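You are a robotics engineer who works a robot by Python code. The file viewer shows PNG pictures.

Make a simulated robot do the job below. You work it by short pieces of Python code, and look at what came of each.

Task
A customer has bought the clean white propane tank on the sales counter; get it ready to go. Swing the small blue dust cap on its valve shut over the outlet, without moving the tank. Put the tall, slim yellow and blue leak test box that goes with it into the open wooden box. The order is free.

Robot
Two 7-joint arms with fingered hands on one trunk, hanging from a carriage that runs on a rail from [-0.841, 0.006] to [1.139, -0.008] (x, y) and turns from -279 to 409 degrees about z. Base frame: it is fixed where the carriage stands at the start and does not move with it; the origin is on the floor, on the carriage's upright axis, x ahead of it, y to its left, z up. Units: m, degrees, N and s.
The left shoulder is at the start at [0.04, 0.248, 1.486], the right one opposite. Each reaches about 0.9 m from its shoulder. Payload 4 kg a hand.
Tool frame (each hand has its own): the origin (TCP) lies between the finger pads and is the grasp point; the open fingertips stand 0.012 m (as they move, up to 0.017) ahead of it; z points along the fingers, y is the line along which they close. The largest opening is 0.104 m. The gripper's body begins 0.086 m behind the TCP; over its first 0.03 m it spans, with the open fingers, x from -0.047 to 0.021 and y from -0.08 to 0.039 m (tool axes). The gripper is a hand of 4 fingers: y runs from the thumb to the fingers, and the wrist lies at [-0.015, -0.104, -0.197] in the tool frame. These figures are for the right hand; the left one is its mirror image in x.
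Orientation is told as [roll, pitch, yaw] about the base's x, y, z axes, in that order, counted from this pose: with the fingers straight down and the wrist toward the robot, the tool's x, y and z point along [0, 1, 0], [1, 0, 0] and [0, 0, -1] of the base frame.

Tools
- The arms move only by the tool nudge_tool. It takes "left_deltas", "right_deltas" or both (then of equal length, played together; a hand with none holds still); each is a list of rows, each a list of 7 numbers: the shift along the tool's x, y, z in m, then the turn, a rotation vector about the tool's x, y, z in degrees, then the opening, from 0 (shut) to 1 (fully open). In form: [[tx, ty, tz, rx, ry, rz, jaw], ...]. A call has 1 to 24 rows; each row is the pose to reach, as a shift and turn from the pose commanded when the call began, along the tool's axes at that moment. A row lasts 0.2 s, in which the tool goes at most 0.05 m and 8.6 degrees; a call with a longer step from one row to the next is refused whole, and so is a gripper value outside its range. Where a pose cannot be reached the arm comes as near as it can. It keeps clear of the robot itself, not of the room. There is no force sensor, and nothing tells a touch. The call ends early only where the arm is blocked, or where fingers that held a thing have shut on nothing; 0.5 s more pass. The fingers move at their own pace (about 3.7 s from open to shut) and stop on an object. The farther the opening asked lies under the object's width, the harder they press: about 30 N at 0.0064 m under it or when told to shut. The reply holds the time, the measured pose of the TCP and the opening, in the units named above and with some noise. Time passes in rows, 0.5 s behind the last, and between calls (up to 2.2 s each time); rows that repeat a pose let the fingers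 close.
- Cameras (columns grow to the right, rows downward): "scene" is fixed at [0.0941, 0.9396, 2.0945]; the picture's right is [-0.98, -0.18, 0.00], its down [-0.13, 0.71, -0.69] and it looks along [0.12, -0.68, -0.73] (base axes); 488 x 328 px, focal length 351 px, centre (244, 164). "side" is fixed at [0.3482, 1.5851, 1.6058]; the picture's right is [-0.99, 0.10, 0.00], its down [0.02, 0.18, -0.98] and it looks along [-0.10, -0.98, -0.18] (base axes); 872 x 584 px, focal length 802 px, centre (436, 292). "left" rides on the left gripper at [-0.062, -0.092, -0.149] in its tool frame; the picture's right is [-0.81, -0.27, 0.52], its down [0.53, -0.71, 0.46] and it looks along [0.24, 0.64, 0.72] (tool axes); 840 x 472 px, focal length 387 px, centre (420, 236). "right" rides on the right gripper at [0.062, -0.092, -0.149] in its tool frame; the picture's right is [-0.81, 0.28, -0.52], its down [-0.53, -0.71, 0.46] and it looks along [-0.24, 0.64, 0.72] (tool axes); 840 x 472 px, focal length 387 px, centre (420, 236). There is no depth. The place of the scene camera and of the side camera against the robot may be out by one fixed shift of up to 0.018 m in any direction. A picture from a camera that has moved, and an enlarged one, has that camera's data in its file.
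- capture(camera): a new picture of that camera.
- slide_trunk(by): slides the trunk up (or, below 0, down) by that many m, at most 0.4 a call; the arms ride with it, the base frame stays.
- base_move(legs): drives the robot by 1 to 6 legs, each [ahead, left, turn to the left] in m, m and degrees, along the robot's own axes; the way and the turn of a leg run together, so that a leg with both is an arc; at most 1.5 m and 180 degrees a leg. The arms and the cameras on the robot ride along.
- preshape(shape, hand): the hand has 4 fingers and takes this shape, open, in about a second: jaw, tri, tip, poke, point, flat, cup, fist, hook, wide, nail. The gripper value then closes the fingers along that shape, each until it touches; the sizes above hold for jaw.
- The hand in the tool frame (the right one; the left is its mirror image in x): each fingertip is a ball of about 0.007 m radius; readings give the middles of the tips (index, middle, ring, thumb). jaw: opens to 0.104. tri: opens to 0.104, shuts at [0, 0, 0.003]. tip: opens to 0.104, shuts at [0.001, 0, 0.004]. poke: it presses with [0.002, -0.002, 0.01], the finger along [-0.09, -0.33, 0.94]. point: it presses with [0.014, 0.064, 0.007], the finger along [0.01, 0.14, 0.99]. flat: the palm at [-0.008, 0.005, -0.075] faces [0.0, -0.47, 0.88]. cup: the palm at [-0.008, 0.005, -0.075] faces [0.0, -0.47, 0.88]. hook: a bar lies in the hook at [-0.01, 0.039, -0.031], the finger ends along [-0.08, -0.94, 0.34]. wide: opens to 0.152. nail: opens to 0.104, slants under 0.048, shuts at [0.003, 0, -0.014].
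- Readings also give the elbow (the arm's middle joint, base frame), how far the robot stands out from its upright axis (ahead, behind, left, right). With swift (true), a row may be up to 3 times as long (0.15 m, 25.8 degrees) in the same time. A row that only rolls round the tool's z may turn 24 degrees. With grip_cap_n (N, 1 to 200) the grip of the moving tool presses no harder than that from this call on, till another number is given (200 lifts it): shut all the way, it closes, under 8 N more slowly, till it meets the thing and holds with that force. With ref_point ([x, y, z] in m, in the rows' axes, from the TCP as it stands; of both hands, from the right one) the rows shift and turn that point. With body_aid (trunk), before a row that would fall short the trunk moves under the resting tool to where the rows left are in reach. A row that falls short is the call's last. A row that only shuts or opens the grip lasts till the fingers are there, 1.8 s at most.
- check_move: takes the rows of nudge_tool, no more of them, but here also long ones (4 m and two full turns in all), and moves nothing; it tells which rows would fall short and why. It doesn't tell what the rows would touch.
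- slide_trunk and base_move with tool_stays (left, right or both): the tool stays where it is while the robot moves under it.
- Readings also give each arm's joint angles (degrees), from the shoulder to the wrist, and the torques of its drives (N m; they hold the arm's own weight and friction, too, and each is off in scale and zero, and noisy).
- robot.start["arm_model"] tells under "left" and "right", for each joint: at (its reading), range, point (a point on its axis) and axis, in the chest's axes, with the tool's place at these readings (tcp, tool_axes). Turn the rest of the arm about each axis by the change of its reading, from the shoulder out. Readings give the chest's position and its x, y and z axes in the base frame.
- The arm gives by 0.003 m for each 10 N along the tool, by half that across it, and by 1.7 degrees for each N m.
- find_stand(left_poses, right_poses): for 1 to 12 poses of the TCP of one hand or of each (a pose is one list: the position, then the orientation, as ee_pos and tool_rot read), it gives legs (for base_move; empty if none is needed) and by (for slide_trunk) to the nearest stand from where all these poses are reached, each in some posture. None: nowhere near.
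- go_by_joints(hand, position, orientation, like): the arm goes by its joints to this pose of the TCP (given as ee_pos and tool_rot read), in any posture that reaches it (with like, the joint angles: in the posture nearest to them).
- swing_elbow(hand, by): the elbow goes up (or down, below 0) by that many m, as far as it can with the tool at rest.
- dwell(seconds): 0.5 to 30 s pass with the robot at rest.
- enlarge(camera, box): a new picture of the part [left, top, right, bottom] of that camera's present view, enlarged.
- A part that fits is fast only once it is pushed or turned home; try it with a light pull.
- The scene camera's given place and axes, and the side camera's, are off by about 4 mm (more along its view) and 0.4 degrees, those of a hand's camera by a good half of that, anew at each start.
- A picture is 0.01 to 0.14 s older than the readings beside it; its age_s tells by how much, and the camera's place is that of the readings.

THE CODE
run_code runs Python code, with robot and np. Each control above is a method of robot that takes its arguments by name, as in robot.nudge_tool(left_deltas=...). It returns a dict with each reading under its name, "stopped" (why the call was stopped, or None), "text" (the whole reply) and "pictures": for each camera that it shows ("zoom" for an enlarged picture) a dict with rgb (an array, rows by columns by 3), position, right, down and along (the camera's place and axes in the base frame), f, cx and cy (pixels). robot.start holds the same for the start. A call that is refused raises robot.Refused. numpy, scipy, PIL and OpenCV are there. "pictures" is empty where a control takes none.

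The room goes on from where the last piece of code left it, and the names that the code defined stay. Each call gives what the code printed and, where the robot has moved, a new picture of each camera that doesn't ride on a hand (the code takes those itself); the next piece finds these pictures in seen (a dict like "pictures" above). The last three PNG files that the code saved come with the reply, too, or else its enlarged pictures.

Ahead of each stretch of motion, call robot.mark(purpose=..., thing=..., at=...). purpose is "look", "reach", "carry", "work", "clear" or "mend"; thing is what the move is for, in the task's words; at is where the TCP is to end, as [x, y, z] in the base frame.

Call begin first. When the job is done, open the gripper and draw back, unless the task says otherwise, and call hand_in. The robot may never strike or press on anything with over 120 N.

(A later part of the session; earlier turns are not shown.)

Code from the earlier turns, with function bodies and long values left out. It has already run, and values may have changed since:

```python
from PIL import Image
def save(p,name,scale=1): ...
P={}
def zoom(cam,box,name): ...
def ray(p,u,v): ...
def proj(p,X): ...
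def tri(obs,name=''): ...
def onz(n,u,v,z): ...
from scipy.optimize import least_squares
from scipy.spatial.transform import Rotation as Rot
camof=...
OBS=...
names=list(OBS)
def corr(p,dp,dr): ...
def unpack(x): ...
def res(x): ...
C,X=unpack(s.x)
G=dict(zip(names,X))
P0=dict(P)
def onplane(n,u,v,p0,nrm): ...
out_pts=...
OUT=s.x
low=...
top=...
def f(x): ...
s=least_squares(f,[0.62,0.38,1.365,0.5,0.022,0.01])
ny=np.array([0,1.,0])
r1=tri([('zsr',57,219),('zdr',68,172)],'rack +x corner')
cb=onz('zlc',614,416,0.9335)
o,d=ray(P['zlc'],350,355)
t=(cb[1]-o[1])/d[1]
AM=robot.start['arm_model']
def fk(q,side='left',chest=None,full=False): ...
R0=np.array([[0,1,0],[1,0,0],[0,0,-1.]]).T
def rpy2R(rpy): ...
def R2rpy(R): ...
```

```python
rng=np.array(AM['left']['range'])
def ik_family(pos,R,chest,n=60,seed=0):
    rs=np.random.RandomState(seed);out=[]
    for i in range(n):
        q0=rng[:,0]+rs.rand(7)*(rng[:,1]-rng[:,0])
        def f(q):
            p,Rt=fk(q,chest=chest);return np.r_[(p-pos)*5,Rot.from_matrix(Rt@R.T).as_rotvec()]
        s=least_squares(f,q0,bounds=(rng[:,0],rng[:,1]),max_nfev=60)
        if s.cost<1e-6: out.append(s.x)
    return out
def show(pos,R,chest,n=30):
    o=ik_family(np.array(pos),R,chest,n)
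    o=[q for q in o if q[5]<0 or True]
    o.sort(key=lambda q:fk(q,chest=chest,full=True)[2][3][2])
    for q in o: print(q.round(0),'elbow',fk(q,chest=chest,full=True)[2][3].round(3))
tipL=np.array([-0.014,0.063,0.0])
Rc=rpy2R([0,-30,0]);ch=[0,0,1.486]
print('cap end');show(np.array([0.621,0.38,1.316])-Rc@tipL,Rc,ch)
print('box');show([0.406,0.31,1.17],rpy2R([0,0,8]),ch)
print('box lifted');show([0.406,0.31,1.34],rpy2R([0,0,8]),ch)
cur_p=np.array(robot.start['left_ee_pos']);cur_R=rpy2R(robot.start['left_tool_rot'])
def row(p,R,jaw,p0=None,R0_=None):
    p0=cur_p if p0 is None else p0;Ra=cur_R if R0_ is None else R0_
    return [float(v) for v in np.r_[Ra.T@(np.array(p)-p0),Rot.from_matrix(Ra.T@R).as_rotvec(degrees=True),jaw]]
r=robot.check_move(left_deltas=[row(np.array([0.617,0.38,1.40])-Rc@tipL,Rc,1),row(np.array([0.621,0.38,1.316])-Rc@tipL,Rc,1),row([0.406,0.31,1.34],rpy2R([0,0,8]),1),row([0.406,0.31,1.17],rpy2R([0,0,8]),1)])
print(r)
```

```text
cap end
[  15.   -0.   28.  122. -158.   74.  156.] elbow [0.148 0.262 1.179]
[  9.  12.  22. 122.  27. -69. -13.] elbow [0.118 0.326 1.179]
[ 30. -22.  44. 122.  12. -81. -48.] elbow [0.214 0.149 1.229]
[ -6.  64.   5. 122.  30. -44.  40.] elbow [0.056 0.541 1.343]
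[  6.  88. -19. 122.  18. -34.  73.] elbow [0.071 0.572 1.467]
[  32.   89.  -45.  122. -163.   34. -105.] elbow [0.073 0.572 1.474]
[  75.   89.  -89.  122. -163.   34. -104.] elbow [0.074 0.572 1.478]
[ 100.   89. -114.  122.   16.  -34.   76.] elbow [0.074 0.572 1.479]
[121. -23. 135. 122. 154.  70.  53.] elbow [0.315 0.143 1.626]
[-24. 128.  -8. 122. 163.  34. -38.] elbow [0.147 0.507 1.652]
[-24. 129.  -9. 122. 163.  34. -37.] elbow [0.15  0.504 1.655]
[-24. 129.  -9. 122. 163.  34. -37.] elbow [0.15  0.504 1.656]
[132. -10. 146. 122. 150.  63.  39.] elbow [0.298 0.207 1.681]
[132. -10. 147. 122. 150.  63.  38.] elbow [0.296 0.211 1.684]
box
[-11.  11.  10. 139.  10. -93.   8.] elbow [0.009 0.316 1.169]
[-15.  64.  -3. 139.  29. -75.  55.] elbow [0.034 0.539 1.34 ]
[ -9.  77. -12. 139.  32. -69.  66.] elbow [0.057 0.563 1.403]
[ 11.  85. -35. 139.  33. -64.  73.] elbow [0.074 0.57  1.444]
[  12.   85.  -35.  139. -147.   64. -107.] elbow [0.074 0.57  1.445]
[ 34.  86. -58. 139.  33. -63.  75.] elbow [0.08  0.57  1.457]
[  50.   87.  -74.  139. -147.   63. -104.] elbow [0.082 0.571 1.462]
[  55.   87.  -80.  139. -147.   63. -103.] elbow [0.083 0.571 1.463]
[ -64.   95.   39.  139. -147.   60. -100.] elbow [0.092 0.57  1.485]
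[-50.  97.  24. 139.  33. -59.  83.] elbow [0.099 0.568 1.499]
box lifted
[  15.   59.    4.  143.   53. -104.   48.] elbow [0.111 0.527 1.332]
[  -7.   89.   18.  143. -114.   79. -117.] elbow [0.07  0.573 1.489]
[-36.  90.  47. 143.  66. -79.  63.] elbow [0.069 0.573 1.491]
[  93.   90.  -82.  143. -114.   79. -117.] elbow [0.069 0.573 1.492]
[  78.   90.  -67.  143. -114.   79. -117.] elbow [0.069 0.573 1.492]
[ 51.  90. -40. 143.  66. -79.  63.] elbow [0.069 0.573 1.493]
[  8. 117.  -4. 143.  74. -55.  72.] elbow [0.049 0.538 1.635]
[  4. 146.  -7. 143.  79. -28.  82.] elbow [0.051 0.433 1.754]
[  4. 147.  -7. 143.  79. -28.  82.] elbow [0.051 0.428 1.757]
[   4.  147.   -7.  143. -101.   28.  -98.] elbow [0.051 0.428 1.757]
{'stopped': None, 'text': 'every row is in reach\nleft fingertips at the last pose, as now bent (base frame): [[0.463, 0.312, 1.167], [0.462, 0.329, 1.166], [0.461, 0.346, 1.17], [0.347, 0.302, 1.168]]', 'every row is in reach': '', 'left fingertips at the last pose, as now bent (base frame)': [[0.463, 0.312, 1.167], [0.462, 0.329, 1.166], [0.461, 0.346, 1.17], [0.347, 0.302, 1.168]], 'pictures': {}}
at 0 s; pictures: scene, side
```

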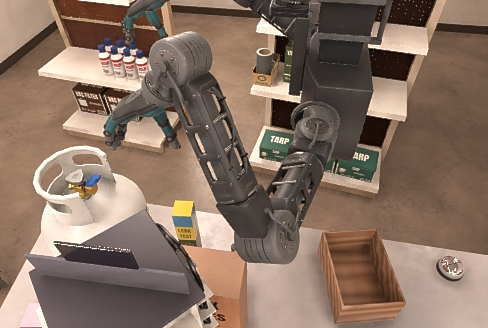

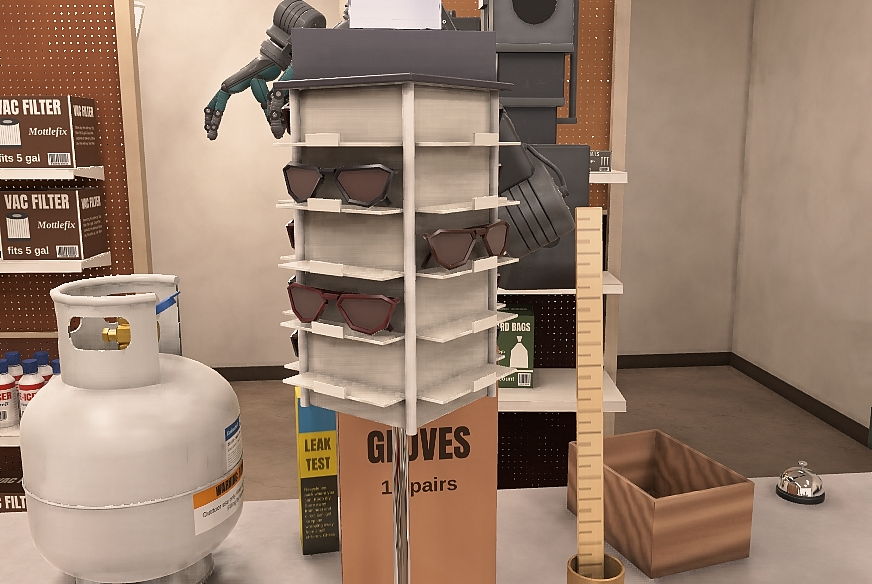

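```python
H=np.array([0.640,0.3797,1.3445])
Rpre=rpy2R([0,-25,0]); tip_pre=np.array([0.612,0.3797,1.425]); p_pre=tip_pre-Rpre@tipL
robot.mark(purpose='reach',thing='small blue dust cap',at=[float(v) for v in p_pre])
r=robot.slide_trunk(by=0.145,tool_stays='both');print(r['text'])
r=robot.preshape(shape='point',hand='left');print(r['text'])
last=r
```

```text
clock: 2.7
left_ee_pos: [0.3736, 0.4548, 1.6216]
left_tool_rot: [0.0, 0.0, 0.0]
left_gripper_width: 0.1036
left_shape: jaw
left_fingertips: [[-0.0066, 0.0579, 0.0028], [0.0116, 0.0594, 0.0041], [0.0276, 0.0597, -0.0001], [0.0001, -0.0585, 0.0018]]
left_joint angles: [81.4, 107.7, -49.6, 124.4, 98.3, -79.9, 20.7]
left_joint torques: [4.6, 2.39, 5.58, -2.97, -0.07, 0.57, 0.07]
left_elbow: [-0.0302, 0.566, 1.664]
right_ee_pos: [0.5281, 0.0574, 1.6192]
right_tool_rot: [-0.1, 0.0, 0.0]
right_gripper_width: 0.1037
right_shape: jaw
right_fingertips: [[0.0056, 0.0577, 0.0033], [-0.0113, 0.0585, 0.0037], [-0.0284, 0.059, -0.0005], [0.0004, -0.0594, 0.0014]]
right_joint angles: [111.7, 13.6, -85.6, 92.0, -104.9, 91.1, -102.4]
right_joint torques: [17.92, 1.97, 7.95, -2.05, -0.56, -0.09, 0.08]
right_elbow: [0.341, -0.2955, 1.7512]
trunk travel left (down, up): [-0.753, 0.01]
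robot x, y, heading: [-0.0009, 0.0008, -0.0]
stands out: [0.603, 0.107, 0.636, 0.356]
chest position: [0.0007, -0.0008, 1.632]
chest axes: [[1.0, 0.0, 0.0], [0.0, 1.0, 0.0], [0.0, 0.0, 1.0]]
clock: 4.3
left_ee_pos: [0.3744, 0.4559, 1.6218]
left_tool_rot: [0.0, 0.0, 0.0]
left_gripper_width: 0.0
left_shape: point
left_fingertips: [[-0.014, 0.0669, -0.0022], [0.0092, -0.0075, -0.0515], [0.025, -0.0098, -0.0567], [-0.0187, 0.0326, -0.0267]]
left_joint angles: [81.4, 107.6, -49.5, 124.4, 98.3, -80.0, 20.7]
left_joint torques: [5.1, 3.51, 5.2, -2.81, -0.14, 0.62, 0.05]
left_elbow: [-0.0302, 0.566, 1.664]
right_ee_pos: [0.5272, 0.0583, 1.6179]
right_tool_rot: [-0.1, 0.0, 0.0]
right_gripper_width: 0.1037
right_shape: jaw
right_fingertips: [[0.0056, 0.0577, 0.0033], [-0.0113, 0.0585, 0.0037], [-0.0284, 0.059, -0.0005], [0.0004, -0.0594, 0.0014]]
right_joint angles: [111.7, 13.6, -85.6, 91.9, -104.8, 91.2, -102.4]
right_joint torques: [17.38, 1.97, 7.79, -1.91, -0.62, -0.17, 0.1]
right_elbow: [0.341, -0.2955, 1.7512]
trunk travel left (down, up): [-0.753, 0.01]
robot x, y, heading: [-0.0009, 0.0008, -0.0]
stands out: [0.603, 0.107, 0.636, 0.356]
chest position: [0.0007, -0.0008, 1.632]
chest axes: [[1.0, 0.0, 0.0], [0.0, 1.0, 0.0], [0.0, 0.0, 1.0]]
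at 4 s; pictures: scene, side
```

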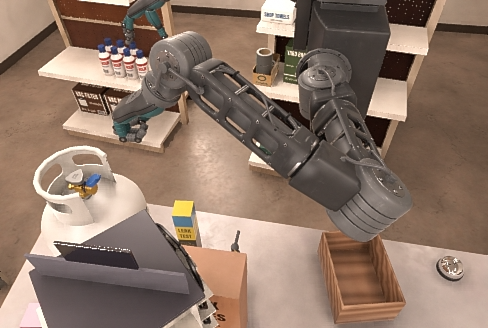

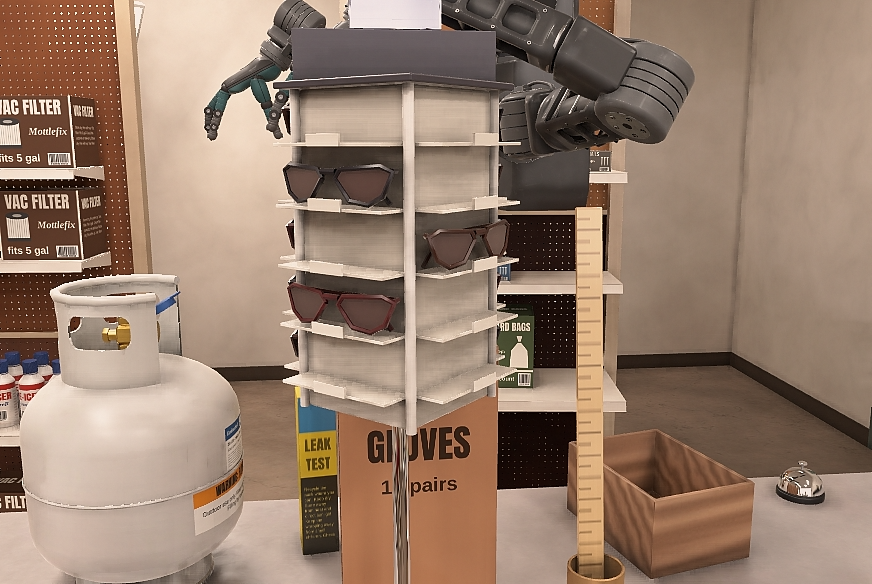

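```python
def zoomc(cam,box,name):
    p=zoom(cam,box,name)
    k={'scene':'S','side':'D'}.get(cam)
    if k: P[name]=corr(p,*C[k])
    return P[name]
def cap(cam,name):
    p=robot.capture(camera=cam)['pictures'][cam];save(p,name+'.png')
    k={'scene':'S','side':'D'}.get(cam)
    P[name]=corr(p,*C[k]) if k else p
    return P[name]
zoomc('scene',[210,220,270,265],'zpen');cap('left','left1')
for y in [0.3,0.35,0.4,0.45]: print(onplane('scene0',238,231,[0,y,0],ny),onplane('scene0',234,250,[0,y,0],ny))
tipL=np.array([-0.014,0.0669,-0.0022])
ch=last['chest position'];q0=np.array(last['left_joint angles'])
p_pre=tip_pre-Rpre@tipL
show(p_pre,Rpre,ch,60)
```

```text
zpen (328, 488, 3) {'position': array([0.0941, 0.9396, 2.0945]), 'right': array([-0.9841, -0.1776,  0.    ]), 'down': array([-0.1288,  0.7139, -0.6883]), 'along': array([ 0.1222, -0.6774, -0.7254]), 'f': 2561.5, 'cx': 273.2, 'cy': -408.2, 'age_s': 0.112}
[0.2361 0.3    1.0961] [0.2531 0.3    0.9689]
[0.2249 0.35   1.1747] [0.2405 0.35   1.0576]
[0.2137 0.4    1.2534] [0.228  0.4    1.1463]
[0.2024 0.45   1.332 ] [0.2154 0.45   1.235 ]
[  8.   8.  24. 122.  25. -72. -16.] elbow [0.111 0.305 1.319]
[  12.   -1.   28.  122. -159.   76.  155.] elbow [0.134 0.257 1.32 ]
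[   4.   16.   20.  122. -153.   69.  171.] elbow [0.093 0.345 1.325]
[ 16.  -8.  32. 122.  18. -78. -32.] elbow [0.155 0.22  1.328]
[ 21. -15.  37. 122.  15. -81. -40.] elbow [0.177 0.183 1.343]
[ -1.  32.  14. 122.  31. -61.   7.] elbow [0.064 0.428 1.362]
[ -6.  48.   9. 122.  33. -53.  22.] elbow [0.05  0.493 1.417]
[ -6.  51.   8. 122.  33. -51.  25.] elbow [0.049 0.502 1.429]
[ -7.  55.   7. 122.  32. -50.  29.] elbow [0.048 0.514 1.445]
[  -8.   82.   -5.  122. -156.   37. -118.] elbow [0.064 0.569 1.582]
[  -2.   86.  -14.  122. -158.   35. -112.] elbow [0.07  0.571 1.603]
[  54.   89.  -71.  122. -160.   34. -107.] elbow [0.075 0.571 1.62 ]
[  71.   89.  -88.  122. -160.   34. -107.] elbow [0.075 0.571 1.621]
[  94.   89. -111.  122. -161.   34. -106.] elbow [0.076 0.571 1.623]
[ 114.   89. -132.  122.   19.  -34.   75.] elbow [0.076 0.571 1.626]
[-37.  93.  18. 122.  18. -33.  78.] elbow [0.079 0.571 1.635]
[-26. 117.  -5. 122.  -5. -31. 122.] elbow [0.132 0.537 1.752]
[ 118.  -23.  135.  122.  -27.  -69. -126.] elbow [0.324 0.142 1.755]
[ 119.  -21.  137.  122.  -28.  -68. -128.] elbow [0.323 0.149 1.763]
[-26. 120.  -6. 122.  -8. -31. 127.] elbow [0.139 0.529 1.763]
[ 124.  -16.  142.  122.  -30.  -65. -134.] elbow [0.317 0.176 1.789]
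[-28. 129.  -8. 122. 164.  33. -37.] elbow [0.163 0.501 1.796]
[127. -12. 144. 122. 150.  63.  42.] elbow [0.313 0.195 1.803]
[127. -12. 145. 122. 149.  63.  41.] elbow [0.312 0.199 1.806]
[128. -10. 146. 122. 149.  62.  39.] elbow [0.309 0.208 1.812]
[129. -10. 146. 122. 149.  62.  39.] elbow [0.309 0.21  1.813]
[129.  -9. 147. 122. 149.  61.  38.] elbow [0.308 0.213 1.815]
[129.  -9. 147. 122. 149.  61.  38.] elbow [0.308 0.213 1.815]
[129.  -9. 147. 122. 149.  61.  38.] elbow [0.307 0.215 1.816]
[-30. 139. -11. 122. -23. -36. 158.] elbow [0.188 0.466 1.824]
[-33. 147. -14. 122. -27. -39. 169.] elbow [0.21  0.432 1.841]
at 4 s; pictures: zpen.png, left1.png
```

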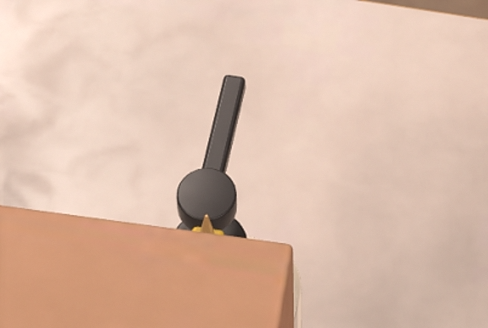

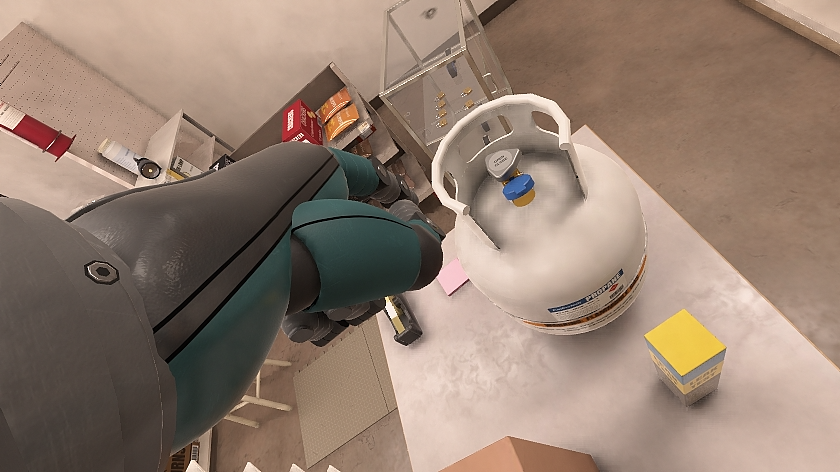

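```python
for q1 in [np.array([4,16,20,122,27,-69,-9.]),np.array([-1,32,14,122,31,-61,7.])]:
    for t in np.linspace(0,1,11):
        q=q0+(q1-q0)*t;p,Rt,pts=fk(q,chest=ch,full=True)
        print(round(t,1),'tip',(p+Rt@tipL).round(3),'rpy',R2rpy(Rt).round(0),'elbow',pts[3].round(3),'fa',pts[4].round(3),'wr',pts[5].round(3))
    print()
```

```text
0.0 tip [0.442 0.441 1.624] rpy [ 0.  0. -0.] elbow [-0.031  0.564  1.663] fa [0.07  0.553 1.72 ] wr [0.271 0.469 1.819]
0.1 tip [0.484 0.399 1.625] rpy [ 7. -2. -9.] elbow [0.021 0.571 1.661] fa [0.12  0.545 1.717] wr [0.307 0.432 1.814]
0.2 tip [0.519 0.353 1.623] rpy [ 12.  -5. -17.] elbow [0.071 0.572 1.646] fa [0.166 0.534 1.702] wr [0.336 0.399 1.803]
0.3 tip [0.548 0.309 1.62 ] rpy [ 15.  -9. -25.] elbow [0.115 0.565 1.618] fa [0.205 0.519 1.676] wr [0.357 0.372 1.787]
0.4 tip [0.571 0.271 1.618] rpy [ 16. -14. -30.] elbow [0.149 0.55  1.58 ] fa [0.235 0.503 1.642] wr [0.374 0.354 1.768]
0.5 tip [0.59  0.247 1.615] rpy [ 16. -19. -33.] elbow [0.171 0.53  1.534] fa [0.256 0.485 1.601] wr [0.386 0.345 1.745]
0.6 tip [0.607 0.24  1.607] rpy [ 15. -24. -32.] elbow [0.18  0.503 1.485] fa [0.265 0.466 1.556] wr [0.395 0.346 1.717]
0.7 tip [0.622 0.252 1.588] rpy [ 12. -28. -28.] elbow [0.176 0.47  1.436] fa [0.264 0.445 1.509] wr [0.401 0.354 1.682]
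0.8 tip [0.631 0.281 1.554] rpy [  8. -30. -21.] elbow [0.158 0.433 1.391] fa [0.251 0.423 1.461] wr [0.401 0.369 1.64 ]
0.9 tip [0.63  0.325 1.499] rpy [  4. -29. -11.] elbow [0.129 0.392 1.353] fa [0.227 0.4   1.416] wr [0.393 0.387 1.588]
1.0 tip [0.61  0.378 1.423] rpy [  1. -25.  -1.] elbow [0.091 0.347 1.326] fa [0.193 0.374 1.376] wr [0.373 0.406 1.53 ]

0.0 tip [0.442 0.441 1.624] rpy [ 0.  0. -0.] elbow [-0.031  0.564  1.663] fa [0.07  0.553 1.72 ] wr [0.271 0.469 1.819]
0.1 tip [0.481 0.408 1.62 ] rpy [ 6. -2. -6.] elbow [0.013 0.571 1.664] fa [0.114 0.547 1.717] wr [0.305 0.438 1.81 ]
0.2 tip [0.517 0.372 1.612] rpy [  9.  -5. -13.] elbow [0.055 0.572 1.653] fa [0.154 0.538 1.704] wr [0.334 0.41  1.795]
0.3 tip [0.546 0.334 1.603] rpy [ 11.  -8. -18.] elbow [0.092 0.569 1.63 ] fa [0.189 0.528 1.681] wr [0.357 0.387 1.775]
0.4 tip [0.57  0.301 1.593] rpy [ 12. -11. -23.] elbow [0.122 0.561 1.598] fa [0.216 0.516 1.649] wr [0.375 0.37  1.752]
0.5 tip [0.59  0.277 1.582] rpy [ 11. -16. -25.] elbow [0.141 0.549 1.559] fa [0.234 0.503 1.612] wr [0.388 0.36  1.726]
0.6 tip [0.606 0.266 1.569] rpy [ 10. -20. -25.] elbow [0.149 0.532 1.515] fa [0.243 0.49  1.57 ] wr [0.396 0.357 1.696]
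0.7 tip [0.619 0.271 1.55 ] rpy [  7. -24. -22.] elbow [0.145 0.511 1.471] fa [0.242 0.476 1.526] wr [0.401 0.361 1.662]
0.8 tip [0.627 0.291 1.522] rpy [  4. -26. -16.] elbow [0.129 0.486 1.428] fa [0.23  0.462 1.482] wr [0.4   0.371 1.623]
0.9 tip [0.626 0.327 1.482] rpy [  2. -27.  -9.] elbow [0.102 0.457 1.39 ] fa [0.207 0.447 1.44 ] wr [0.392 0.387 1.579]
1.0 tip [0.612 0.375 1.428] rpy [ -0. -25.  -0.] elbow [0.066 0.426 1.36 ] fa [0.175 0.431 1.401] wr [0.374 0.405 1.531]
at 4 s; pictures: none, as the robot has not moved
```

```python
robot.mark(purpose='reach',thing='small blue dust cap',at=[float(v) for v in p_pre])
r=robot.go_by_joints(hand='left',position=[float(v) for v in p_pre],orientation=[0,-25,0],like=[1,25,17,122,30,-64,0]);print(r['text']);last=r
cap('left','left2');zoomc('scene',[40,130,140,210],'zs3');zoomc('right',[0,20,200,200],'zr3')
```

```text
clock: 8.0
left_ee_pos: [0.553, 0.394, 1.3938]
left_tool_rot: [0.1, -24.8, 0.0]
left_gripper_width: 0.0
left_shape: point
left_fingertips: [[-0.0138, 0.0626, -0.0003], [0.0086, -0.0073, -0.0579], [0.0257, -0.0101, -0.0627], [-0.0176, 0.0313, -0.0264]]
left_joint angles: [-6.5, 54.3, 7.1, 121.5, 32.6, -50.1, 28.2]
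left_joint torques: [12.08, 15.84, 5.09, 4.13, -0.24, 0.73, 0.12]
left_elbow: [0.0528, 0.5124, 1.4424]
right_ee_pos: [0.5273, 0.0582, 1.6181]
right_tool_rot: [-0.1, 0.0, 0.0]
right_gripper_width: 0.1037
right_shape: jaw
right_fingertips: [[0.0056, 0.0577, 0.0033], [-0.0113, 0.0585, 0.0037], [-0.0284, 0.059, -0.0005], [0.0004, -0.0594, 0.0014]]
right_joint angles: [111.9, 13.6, -85.6, 91.8, -104.7, 91.2, -102.5]
right_joint torques: [17.45, 1.65, 7.7, -2.05, -0.63, -0.17, 0.15]
right_elbow: [0.3359, -0.2969, 1.7555]
trunk travel left (down, up): [-0.753, 0.01]
robot x, y, heading: [-0.0009, 0.0008, -0.0]
stands out: [0.62, 0.094, 0.594, 0.356]
chest position: [0.0017, 0.0004, 1.6311]
chest axes: [[1.0, 0.0, 0.0], [0.0, 1.0, 0.0], [0.0, 0.0, 1.0]]
zs3 (328, 488, 3) {'position': array([0.0941, 0.9396, 2.0945]), 'right': array([-0.9841, -0.1776,  0.    ]), 'down': array([-0.1288,  0.7139, -0.6883]), 'along': array([ 0.1222, -0.6774, -0.7254]), 'f': 1440.8, 'cx': 875.4, 'cy': 139.4, 'age_s': 0.08}
zr3 (472, 840, 3) {'position': array([0.4356, 0.1197, 1.7666]), 'right': array([ 0.2755, -0.8107,  0.5167]), 'down': array([-0.7138, -0.5325, -0.4549]), 'along': array([ 0.6439, -0.2435, -0.7254]), 'f': 1014.1, 'cx': 1101.3, 'cy': 566.4, 'age_s': 0.02}
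at 8 s; pictures: scene, side, left2.png, zs3.png, zr3.png
```

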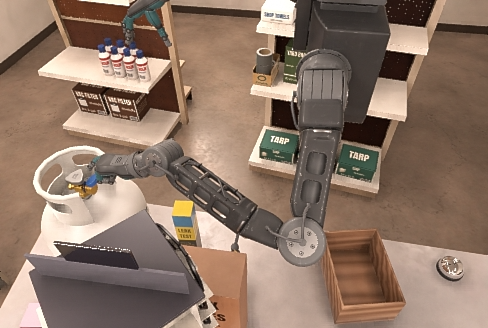

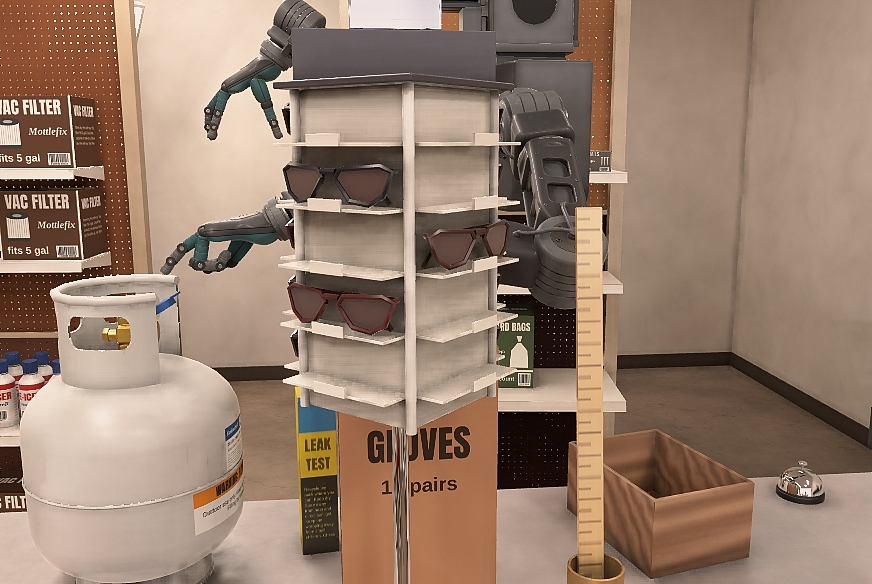

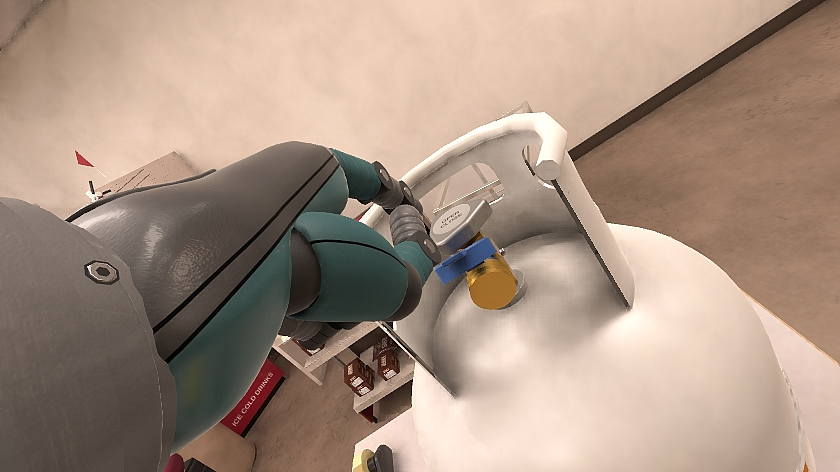

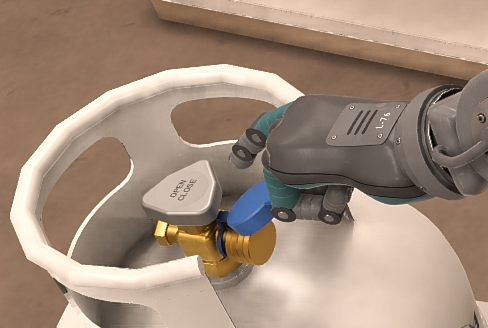

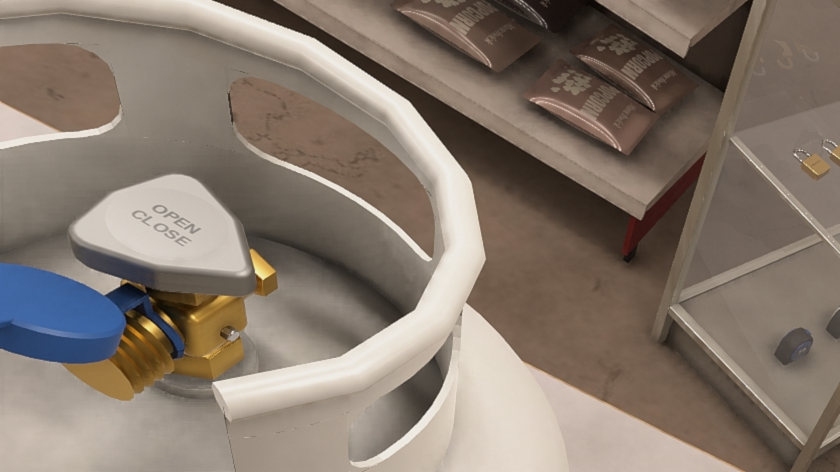

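```python
from PIL import ImageDraw
def capframe(ang):
    a=np.radians(ang) # 0 = shut
    u=np.array([-np.sin(a),0,-np.cos(a)]);n=np.array([-np.cos(a),0,np.sin(a)]);return u,n
def capmodel(ang):
    u,n=capframe(ang);th=np.linspace(0,2*np.pi,40)[:,None]
    c=H+0.0227*u+0.0118*n
    ring=0.0209*(np.cos(th)*u+np.sin(th)*ny)
    return [c+ring,c-0.0103*n+ring,np.array([H+0.0565*u+0.0115*n+0.006*ny,H+0.0565*u+0.0115*n-0.006*ny]),OUT[:3]+OUT[3]*(np.cos(th)*ny+np.sin(th)*np.array([0,0,1]))]
def overlay(name,polys,pts=[]):
    p=P[name];im=Image.fromarray(np.asarray(p['rgb']).astype(np.uint8));d=ImageDraw.Draw(im)
    for L in polys: d.line([tuple(x) for x in proj(p,L)],fill=(0,255,0),width=1)
    for X,rad in pts:
        u,v=proj(p,X);rr=rad*p['f']/((X-p['position'])@p['along']);d.ellipse([u-rr,v-rr,u+rr,v+rr],outline=(255,0,0))
    im.save(name+'.png')
def tips(r):
    R=rpy2R(r['left_tool_rot']);return np.array(r['left_ee_pos'])+np.array(r['left_fingertips'])@R.T
T=tips(last);print(T)
zoomc('left',[380,180,560,320],'zl4');zoomc('side',[130,215,280,350],'zd4');zoomc('scene',[60,150,120,200],'zs4')
for n in ['zl4','zd4','zs4']: overlay(n,capmodel(118.5),[(t,0.007) for t in T])
def boxdist(X,lo,hi): return np.linalg.norm(np.maximum(np.maximum(lo-X,X-hi),0),axis=-1)
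clo,chi=np.array([0.16,0.52,0.9]),np.array([0.37,0.64,1.352])
tipL=np.array(last['left_fingertips'][0]);ch=last['chest position']
for yaw in [0,12]:
    R=rpy2R([0,-25,yaw]);o=ik_family(np.array([0.621,0.38,1.314])-R@tipL,R,ch,80)
    o.sort(key=lambda q:fk(q,chest=ch,full=True)[2][3][2])
    for q in o:
        pts=fk(q,chest=ch,full=True)[2]
        if pts[3][1]>0.35 and pts[3][2]<1.6:
            seg=np.vstack([np.linspace(pts[3],pts[4],10),np.linspace(pts[4],pts[5],20)])
            print(yaw,q.round(0),pts[3].round(3),boxdist(seg,clo,chi).min().round(3))
```

```text
[[0.6097 0.3802 1.4203]
 [0.5221 0.4025 1.4433]
 [0.5175 0.4196 1.4465]
 [0.5704 0.3764 1.4309]]
zl4 (472, 840, 3) {'position': array([0.4063, 0.3325, 1.4914]), 'right': array([-0.0322, -0.8114, -0.5836]), 'down': array([-0.455 ,  0.5319, -0.7142]), 'along': array([ 0.8899,  0.2426, -0.3863]), 'f': 1303.9, 'cx': 251.4, 'cy': 188.8, 'age_s': 0.034}
zd4 (584, 872, 3) {'position': array([0.3482, 1.5851, 1.6058]), 'right': array([-0.9946,  0.1033,  0.    ]), 'down': array([ 0.019 ,  0.1834, -0.9829]), 'along': array([-0.1015, -0.9776, -0.1844]), 'f': 3470.5, 'cx': 1435.3, 'cy': 333.1, 'age_s': 0.116}
zs4 (328, 488, 3) {'position': array([0.0941, 0.9396, 2.0945]), 'right': array([-0.9841, -0.1776,  0.    ]), 'down': array([-0.1288,  0.7139, -0.6883]), 'along': array([ 0.1222, -0.6774, -0.7254]), 'f': 2305.3, 'cx': 1254.2, 'cy': 91.8, 'age_s': 0.08}
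0 [ -7.  34.   6. 111.  27. -43.   9.] [0.04  0.431 1.361] 0.086
0 [ -7.  38.   4. 111.  26. -41.  15.] [0.039 0.45  1.375] 0.074
0 [ -8.  40.   3. 111.  25. -40.  18.] [0.039 0.458 1.381] 0.07
0 [ -8.  41.   2. 111.  25. -40.  19.] [0.04  0.462 1.385] 0.069
0 [  -6.   56.   -8.  111. -162.   34. -139.] [0.051 0.516 1.446] 0.077
0 [ -6.  57.  -9. 111.  17. -34.  42.] [0.052 0.518 1.448] 0.078
0 [  -6.   58.  -10.  111. -163.   34. -136.] [0.054 0.521 1.453] 0.081
0 [  -6.   58.  -10.  111. -163.   34. -136.] [0.054 0.522 1.454] 0.082
0 [  -6.   59.  -10.  111. -164.   34. -134.] [0.055 0.524 1.457] 0.084
0 [  -6.   59.  -10.  111. -164.   34. -134.] [0.055 0.524 1.457] 0.084
0 [ -5.  62. -13. 111.  14. -33.  50.] [0.059 0.531 1.47 ] 0.092
0 [  6.  72. -30. 111.   6. -31.  70.] [0.08  0.553 1.522] 0.113
0 [  9.  74. -34. 111.   4. -31.  73.] [0.084 0.555 1.53 ] 0.115
0 [ 10.  74. -35. 111.   4. -31.  74.] [0.085 0.556 1.531] 0.115
0 [ 20.  77. -46. 111.   1. -31.  80.] [0.094 0.56  1.548] 0.119
0 [ 26.  78. -54. 111.  -1. -31.  84.] [0.098 0.561 1.557] 0.121
0 [ 33.  79. -61. 111.  -2. -31.  87.] [0.102 0.562 1.564] 0.122
0 [ 33.  79. -62. 111.  -2. -31.  87.] [0.102 0.562 1.565] 0.122
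0 [ 41.  80. -71. 111.  -4. -31.  90.] [0.107 0.563 1.572] 0.124
0 [ 47.  80. -77. 111.  -5. -31.  92.] [0.11  0.563 1.577] 0.124
0 [ 55.  80. -85. 111.  -6. -31.  94.] [0.113 0.563 1.583] 0.125
0 [ 58.  80. -89. 111.  -6. -31.  95.] [0.115 0.563 1.586] 0.126
0 [ 64.  80. -96. 111.  -7. -31.  97.] [0.118 0.563 1.591] 0.126
12 [ -5.  23.   5. 115.   5. -50.  21.] [0.045 0.378 1.332] 0.14
12 [ -6.  27.   3. 115.   4. -50.  26.] [0.044 0.398 1.341] 0.125
12 [ -5.  41.  -5. 115.   3. -49.  43.] [0.049 0.459 1.382] 0.084
12 [ -5.  42.  -6. 115.   3. -49.  45.] [0.05  0.464 1.386] 0.082
12 [ -5.  42.  -6. 115.   3. -49.  45.] [0.05  0.464 1.386] 0.082
12 [ -5.  45.  -8. 115.   2. -49.  48.] [0.053 0.475 1.397] 0.077
12 [ -4.  49. -11. 115.   2. -49.  53.] [0.058 0.489 1.412] 0.075
12 [  1.  58. -20. 115.   0. -49.  66.] [0.073 0.52  1.453] 0.087
12 [ 11.  68. -35. 115.  -1. -49.  78.] [0.093 0.542 1.498] 0.113
12 [ 12.  68. -36. 115.  -2. -49.  79.] [0.095 0.543 1.501] 0.115
12 [ 28.  73. -55. 115.  -3. -49.  88.] [0.112 0.552 1.535] 0.131
12 [ 50.  76. -80. 115.  -3. -49.  96.] [0.129 0.555 1.564] 0.142
12 [  69.   76. -102.  115.   -4.  -50.  102.] [0.143 0.555 1.586] 0.15
12 [  72.   75. -105.  115.   -4.  -50.  103.] [0.145 0.555 1.59 ] 0.151
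at 8 s; pictures: zl4.png, zd4.png, zs4.png
```

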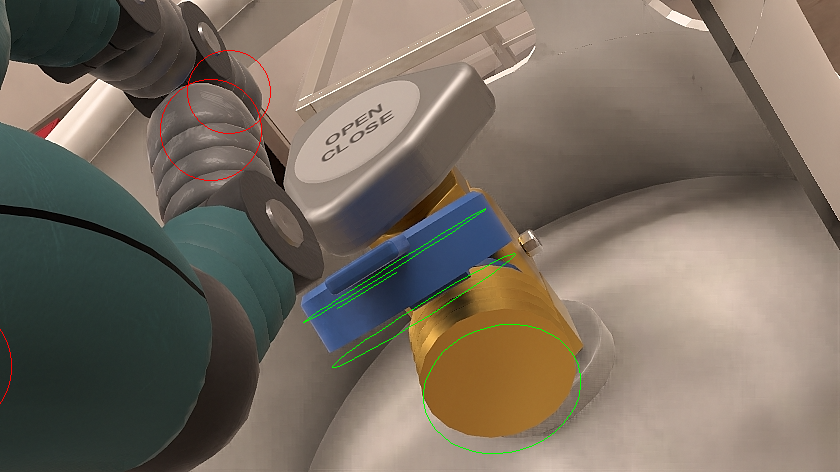

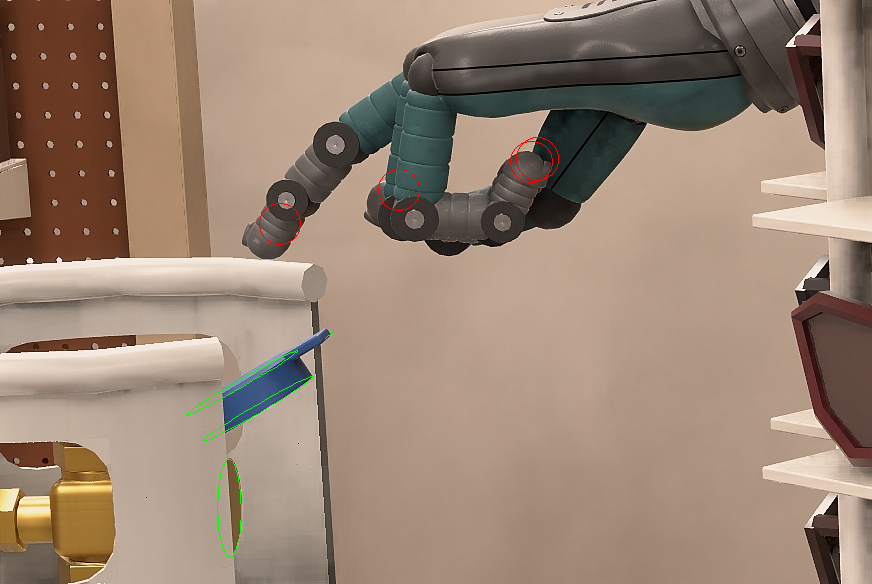

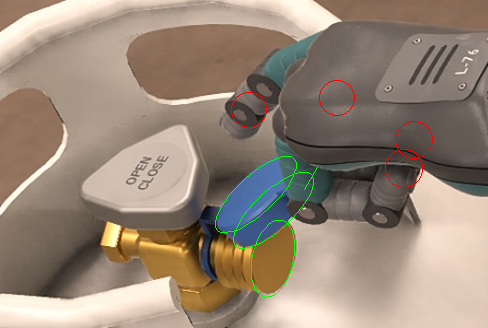

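```python
o=ik_family(p_pre,Rpre,ch,80);o.sort(key=lambda q:fk(q,chest=ch,full=True)[2][3][2])
for q in o:
    pts=fk(q,chest=ch,full=True)[2]
    if pts[3][1]>0.3 and pts[3][2]<1.55:
        seg=np.vstack([np.linspace(pts[3],pts[4],10),np.linspace(pts[4],pts[5],20)])
        print(q.round(0),pts[3].round(3),boxdist(seg,clo,chi).min().round(3))
# second adjustment with the close left view (mount error shared in the tool frame)
P0['zl4']=P['zl4'];P0['left2']=P['left2'];camof['zl4']='M';camof['left2']='M'
OBS['tab'].append(('zl4',363,266));OBS['screw'].append(('zl4',536,239));OBS['wheel'].append(('zl4',357,130))
OBS['collarR'].append(('left2',548,170));OBS['collarRb'].append(('left2',630,309))
def res2(x):
    c,X=unpack(x[:-6]);r=[]
    Rm=Rpre@R0.T
    c['M']=(Rm@c['L'][0]+x[-6:-3],Rm@c['L'][1]+x[-3:])
    r+=list(x[-6:-3]/0.0008)+list(x[-3:]/np.radians(0.1))
    for n,Xi in zip(names,X):
        for pn,u,v in OBS[n]:
            q=corr(P0[pn],*c[camof[pn]]);o,d=ray(q,u,v)
            e=(Xi-o)-d*((Xi-o)@d); r+=list(e/0.0007)
    for i,k in enumerate('LRSD'):
        sp,sr=(0.002,0.2) if k in 'LR' else (0.004,0.35)
        r+=list(x[6*i:6*i+3]/sp)+list(x[6*i+3:6*i+6]/np.radians(sr))
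    r+=list(x[24:27]/0.009)
    g=dict(zip(names,X))
    for a,b in [('A','B'),('B','C'),('C','D'),('W1','W2'),('W2','W3'),('W3','W4'),('Cb','Db'),('Cb','W4b'),('W4b','W3b'),('W1b','W4b'),('collarL','collarR')]:
        r.append((g[a][2]-g[b][2])/0.001)
    for a,b in [('C','Cb'),('D','Db'),('W4','W4b'),('W3','W3b'),('W1','W1b')]:
        r+=list((g[a][:2]-g[b][:2])/0.001)
    return np.array(r)
s=least_squares(res2,np.r_[np.zeros(27),X.ravel(),np.zeros(6)],loss='soft_l1')
C2,X2=unpack(s.x[:-6]);G2=dict(zip(names,X2));print(s.cost,s.x[-6:])
for k in C2:print(k,C2[k][0],np.degrees(C2[k][1]))
for n in names:print(n,G2[n],(G2[n]-G[n]))
print(tri([('zd4',266,238),('zs4',238,123)],'tip ball (old frame)'))
```

```text
[  5.  13.  21. 122.  27. -70. -11.] [0.099 0.334 1.322] 0.154
[   5.   14.   21.  122. -153.   70.  169.] [0.098 0.335 1.322] 0.153
[   5.   14.   21.  122. -153.   70.  170.] [0.098 0.337 1.322] 0.152
[ -1.  32.  14. 122.  31. -61.   7.] [0.066 0.427 1.359] 0.097
[ -4.  41.  11. 122.  32. -56.  16.] [0.055 0.468 1.39 ] 0.086
[ -4.  43.  11. 122.  32. -56.  17.] [0.054 0.475 1.397] 0.087
[ -6.  48.   9. 122.  32. -53.  22.] [0.051 0.493 1.416] 0.093
[ -8.  59.   6. 122.  32. -48.  33.] [0.049 0.527 1.462] 0.122
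[ -9.  63.   5. 122.  31. -46.  38.] [0.05  0.539 1.483] 0.136
17.123655988537802 [-0.0007  0.0008 -0.0008  0.0001  0.0012  0.0008]
L [-0.0013 -0.0002  0.0022] [-0.1049 -0.2379 -0.1262]
R [-0.0001  0.0006  0.0003] [ 0.0662 -0.0401  0.0285]
S [-0.0003 -0.0118 -0.0027] [-0.25   -0.4682  0.1458]
D [-0.0018 -0.011  -0.0022] [-0.0363 -0.0716 -0.3435]
tab [0.5946 0.3784 1.3864] [-0.0015 -0.0018  0.0043]
strapL [0.6566 0.3818 1.35  ] [-0.0018 -0.0016  0.0045]
strapR [0.6566 0.3742 1.35  ] [-0.0018 -0.0015  0.0046]
screw [0.6738 0.3594 1.3241] [-0.0022 -0.0017  0.0052]
wheel [0.6729 0.378  1.3734] [-0.0021 -0.0017  0.0049]
collarR [0.6132 0.307  1.3923] [-0.0017 -0.0011  0.0045]
collarL [0.6133 0.4493 1.3923] [-0.0017 -0.0018  0.0044]
collarRb [0.6126 0.3063 1.2704] [-0.0017 -0.001   0.0051]
A [0.4387 0.2919 1.2095] [-0.0009 -0.001   0.0052]
B [0.3805 0.2836 1.2092] [-0.0006 -0.0008  0.0051]
C [0.3728 0.3414 1.2087] [-0.0004 -0.0012  0.005 ]
D [0.431  0.3491 1.2086] [-0.0007 -0.0014  0.005 ]
Cb [0.3729 0.3408 0.9398] [-0.0002 -0.0015  0.0063]
Db [0.4305 0.349  0.9401] [-0.0006 -0.0016  0.0063]
W1 [-0.0434  0.2306  1.0687] [ 0.0016 -0.0001  0.0057]
W2 [-0.2253  0.1833  1.0688] [0.0026 0.0003 0.0057]
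W3 [-0.2894  0.434   1.0689] [ 0.0029 -0.001   0.0055]
W4 [-0.1067  0.4797  1.0689] [ 0.002  -0.0015  0.0055]
W4b [-0.1075  0.4805  0.9396] [ 0.002  -0.0013  0.0062]
W3b [-0.2891  0.4349  0.9398] [ 0.003  -0.0009  0.0063]
W1b [-0.0433  0.2303  0.9394] [ 0.0017 -0.0001  0.0063]
tip ball (old frame) [0.6138 0.3841 1.4163] res mm [np.float64(0.0), np.float64(0.0)]
[0.6138 0.3841 1.4163]
at 8 s; pictures: none, as the robot has not moved
```

```python
C=C2;G=G2
for n in camof:
    if camof[n] in C and n in P0: P[n]=corr(P0[n],*C[camof[n]])
dsh=np.array([-0.0018,-0.0017,0.0046]);H=H+dsh;OUT[:3]+=dsh
for pitch,yaw in [(-20,8),(-15,8)]:
    R=rpy2R([0,pitch,yaw]);o=ik_family(np.array([0.619,0.378,1.319])-R@tipL,R,ch,60);d=[]
    for q in o:
        pts=fk(q,chest=ch,full=True)[2]
        seg=np.vstack([np.linspace(pts[3],pts[4],10),np.linspace(pts[4],pts[5],20)]);d.append(boxdist(seg,clo,chi).min())
    print(pitch,yaw,min(d))
r=robot.swing_elbow(hand='left',by=-0.115);print(r['text']);last=r
```

```text
-20 8 0.07616938180079545
-15 8 0.07821215039288605
clock: 9.7
left_ee_pos: [0.553, 0.3938, 1.3939]
left_tool_rot: [0.1, -24.8, 0.0]
left_gripper_width: 0.0
left_shape: point
left_fingertips: [[-0.0138, 0.0626, -0.0003], [0.0086, -0.0073, -0.0579], [0.0257, -0.0101, -0.0627], [-0.0176, 0.0313, -0.0264]]
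left_joint angles: [4.1, 17.3, 19.6, 121.5, 27.8, -68.5, -7.4]
left_joint torques: [12.55, 10.11, 1.52, 6.45, 0.06, 0.94, 0.11]
left_elbow: [0.0924, 0.3538, 1.3263]
right_ee_pos: [0.5272, 0.0584, 1.6181]
right_tool_rot: [-0.1, 0.0, 0.0]
right_gripper_width: 0.1037
right_shape: jaw
right_fingertips: [[0.0056, 0.0577, 0.0033], [-0.0113, 0.0585, 0.0037], [-0.0284, 0.059, -0.0005], [0.0004, -0.0594, 0.0014]]
right_joint angles: [111.9, 13.6, -85.6, 91.8, -104.7, 91.2, -102.5]
right_joint torques: [16.86, 2.67, 7.78, -1.8, -0.73, -0.23, 0.14]
right_elbow: [0.3407, -0.2985, 1.7514]
trunk travel left (down, up): [-0.753, 0.01]
robot x, y, heading: [-0.0009, 0.0008, -0.0]
stands out: [0.62, 0.094, 0.452, 0.356]
chest position: [0.0002, 0.0011, 1.6311]
chest axes: [[1.0, 0.0, 0.0], [0.0, 1.0, 0.0001], [0.0, -0.0001, 1.0]]
at 10 s; pictures: scene, side
```

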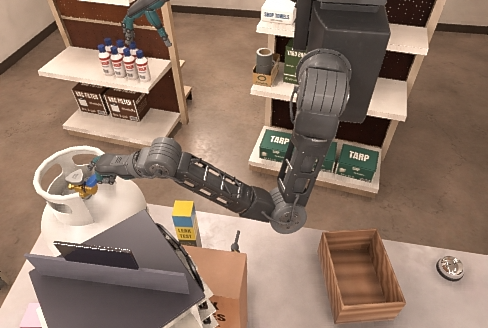

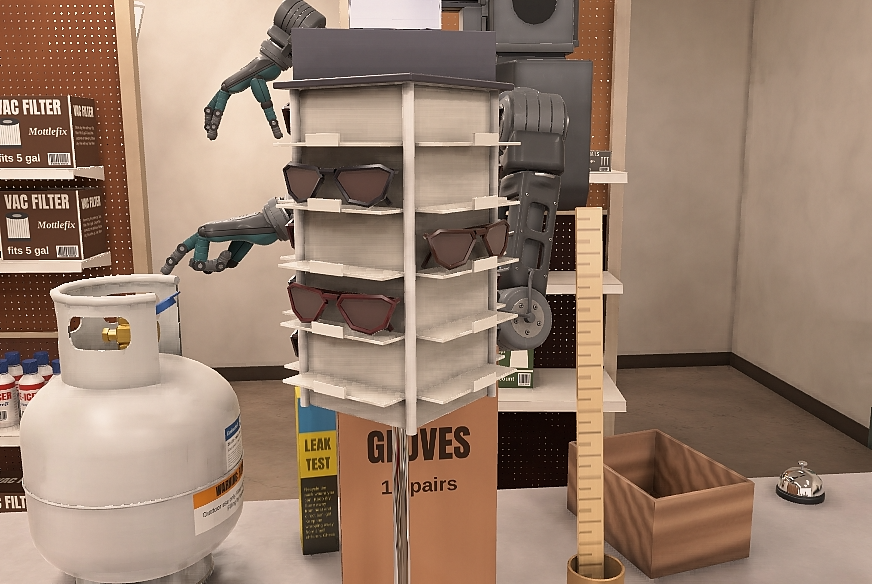

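```python
cmd_p=p_pre.copy();cmd_R=Rpre.copy()
def move(poses,**kw):
    global cmd_p,cmd_R,last
    rows=[row(p,R,j,cmd_p,cmd_R) for p,R,j in poses]
    r=robot.nudge_tool(left_deltas=rows,**kw);last=r
    if r['stopped'] is None: cmd_p=np.array(poses[-1][0]);cmd_R=poses[-1][1]
    else: cmd_p=np.array(r['left_ee_pos']);cmd_R=rpy2R(r['left_tool_rot'])
    print('stopped',r['stopped'],'aim',np.array(poses[-1][0]),R2rpy(poses[-1][1]))
    print('\n'.join(l for l in r['text'].split('\n') if not l.startswith('right')))
    return r
ballL=tipL+np.array([0,0.0003,0.0015])
def ball(ang,s):
    u,n=capframe(ang);return H+s*u+0.0188*n
B=[np.array([0.614,0.3788,1.404]),np.array([0.617,0.378,1.388])]
angs=[112,100,88,76,64,52,41,31,22,14,8,3,0]
B+=[ball(a,0.030+0.003*a/118) for a in angs]
poses=[(b-Rpre@ballL,Rpre,1) for b in B]
print(np.array(B))
robot.mark(purpose='work',thing='small blue dust cap',at=[float(v) for v in poses[-1][0]])
r=move(poses)
T=tips(r);print(T)
zoomc('left',[330,130,530,300],'zl5');zoomc('right',[0,70,140,210],'zr5');zoomc('scene',[60,160,120,210],'zs5')
```

```text
[[0.614  0.3788 1.404 ]
 [0.617  0.378  1.388 ]
 [0.6148 0.378  1.3788]
 [0.6094 0.378  1.3733]
 [0.6053 0.378  1.3668]
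 [0.6027 0.378  1.3596]
 [0.6015 0.378  1.3521]
 [0.6019 0.378  1.3446]
 [0.6036 0.378  1.338 ]
 [0.6062 0.378  1.3324]
 [0.6093 0.378  1.3278]
 [0.6126 0.378  1.3242]
 [0.6154 0.378  1.3218]
 [0.6179 0.378  1.32  ]
 [0.6194 0.378  1.3191]]
stopped None aim [0.5619 0.3918 1.2936] [  0. -25.   0.]
clock: 13.2
left_ee_pos: [0.5616, 0.3933, 1.2939]
left_tool_rot: [0.1, -24.9, -0.1]
left_gripper_width: 0.096
left_shape: point
left_fingertips: [[-0.0139, 0.062, 0.001], [0.0086, -0.0073, -0.0579], [0.0257, -0.0101, -0.0627], [-0.0176, 0.0313, -0.0264]]
left_joint angles: [-2.4, 14.0, 17.2, 112.1, 27.7, -52.5, -12.8]
left_joint torques: [11.6, 9.35, 1.68, 7.04, 0.24, 1.1, 0.05]
left_elbow: [0.0577, 0.3396, 1.3196]
left joints allow a turn about the tool's z of: [200.0, -30.0]
trunk travel left (down, up): [-0.753, 0.01]
robot x, y, heading: [-0.0009, 0.0008, -0.0]
stands out: [0.627, 0.094, 0.453, 0.356]
chest position: [0.0001, 0.0011, 1.631]
chest axes: [[1.0, 0.0001, -0.0002], [-0.0001, 1.0, 0.0], [0.0002, 0.0, 1.0]]
[[0.6182 0.3793 1.3191]
 [0.5306 0.4019 1.3434]
 [0.5261 0.419  1.3466]
 [0.5789 0.3756 1.331 ]]
zl5 (472, 840, 3) {'position': array([0.4132, 0.3309, 1.3894]), 'right': array([-0.0324, -0.8103, -0.5852]), 'down': array([-0.454 ,  0.5335, -0.7136]), 'along': array([ 0.8905,  0.2425, -0.3851]), 'f': 1073.8, 'cx': 392.2, 'cy': 294.3, 'age_s': 0.046}
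zr5 (472, 840, 3) {'position': array([0.4355, 0.1198, 1.7664]), 'right': array([ 0.2757, -0.8105,  0.5169]), 'down': array([-0.7137, -0.5328, -0.4547]), 'along': array([ 0.6439, -0.2435, -0.7253]), 'f': 1303.9, 'cx': 1416.0, 'cy': 559.7, 'age_s': 0.032}
zs5 (328, 488, 3) {'position': array([0.0941, 0.9396, 2.0945]), 'right': array([-0.9841, -0.1776,  0.    ]), 'down': array([-0.1288,  0.7139, -0.6883]), 'along': array([ 0.1222, -0.6774, -0.7254]), 'f': 2305.3, 'cx': 1254.2, 'cy': 26.2, 'age_s': 0.092}
at 13 s; pictures: scene, side, zl5.png, zr5.png, zs5.png
```

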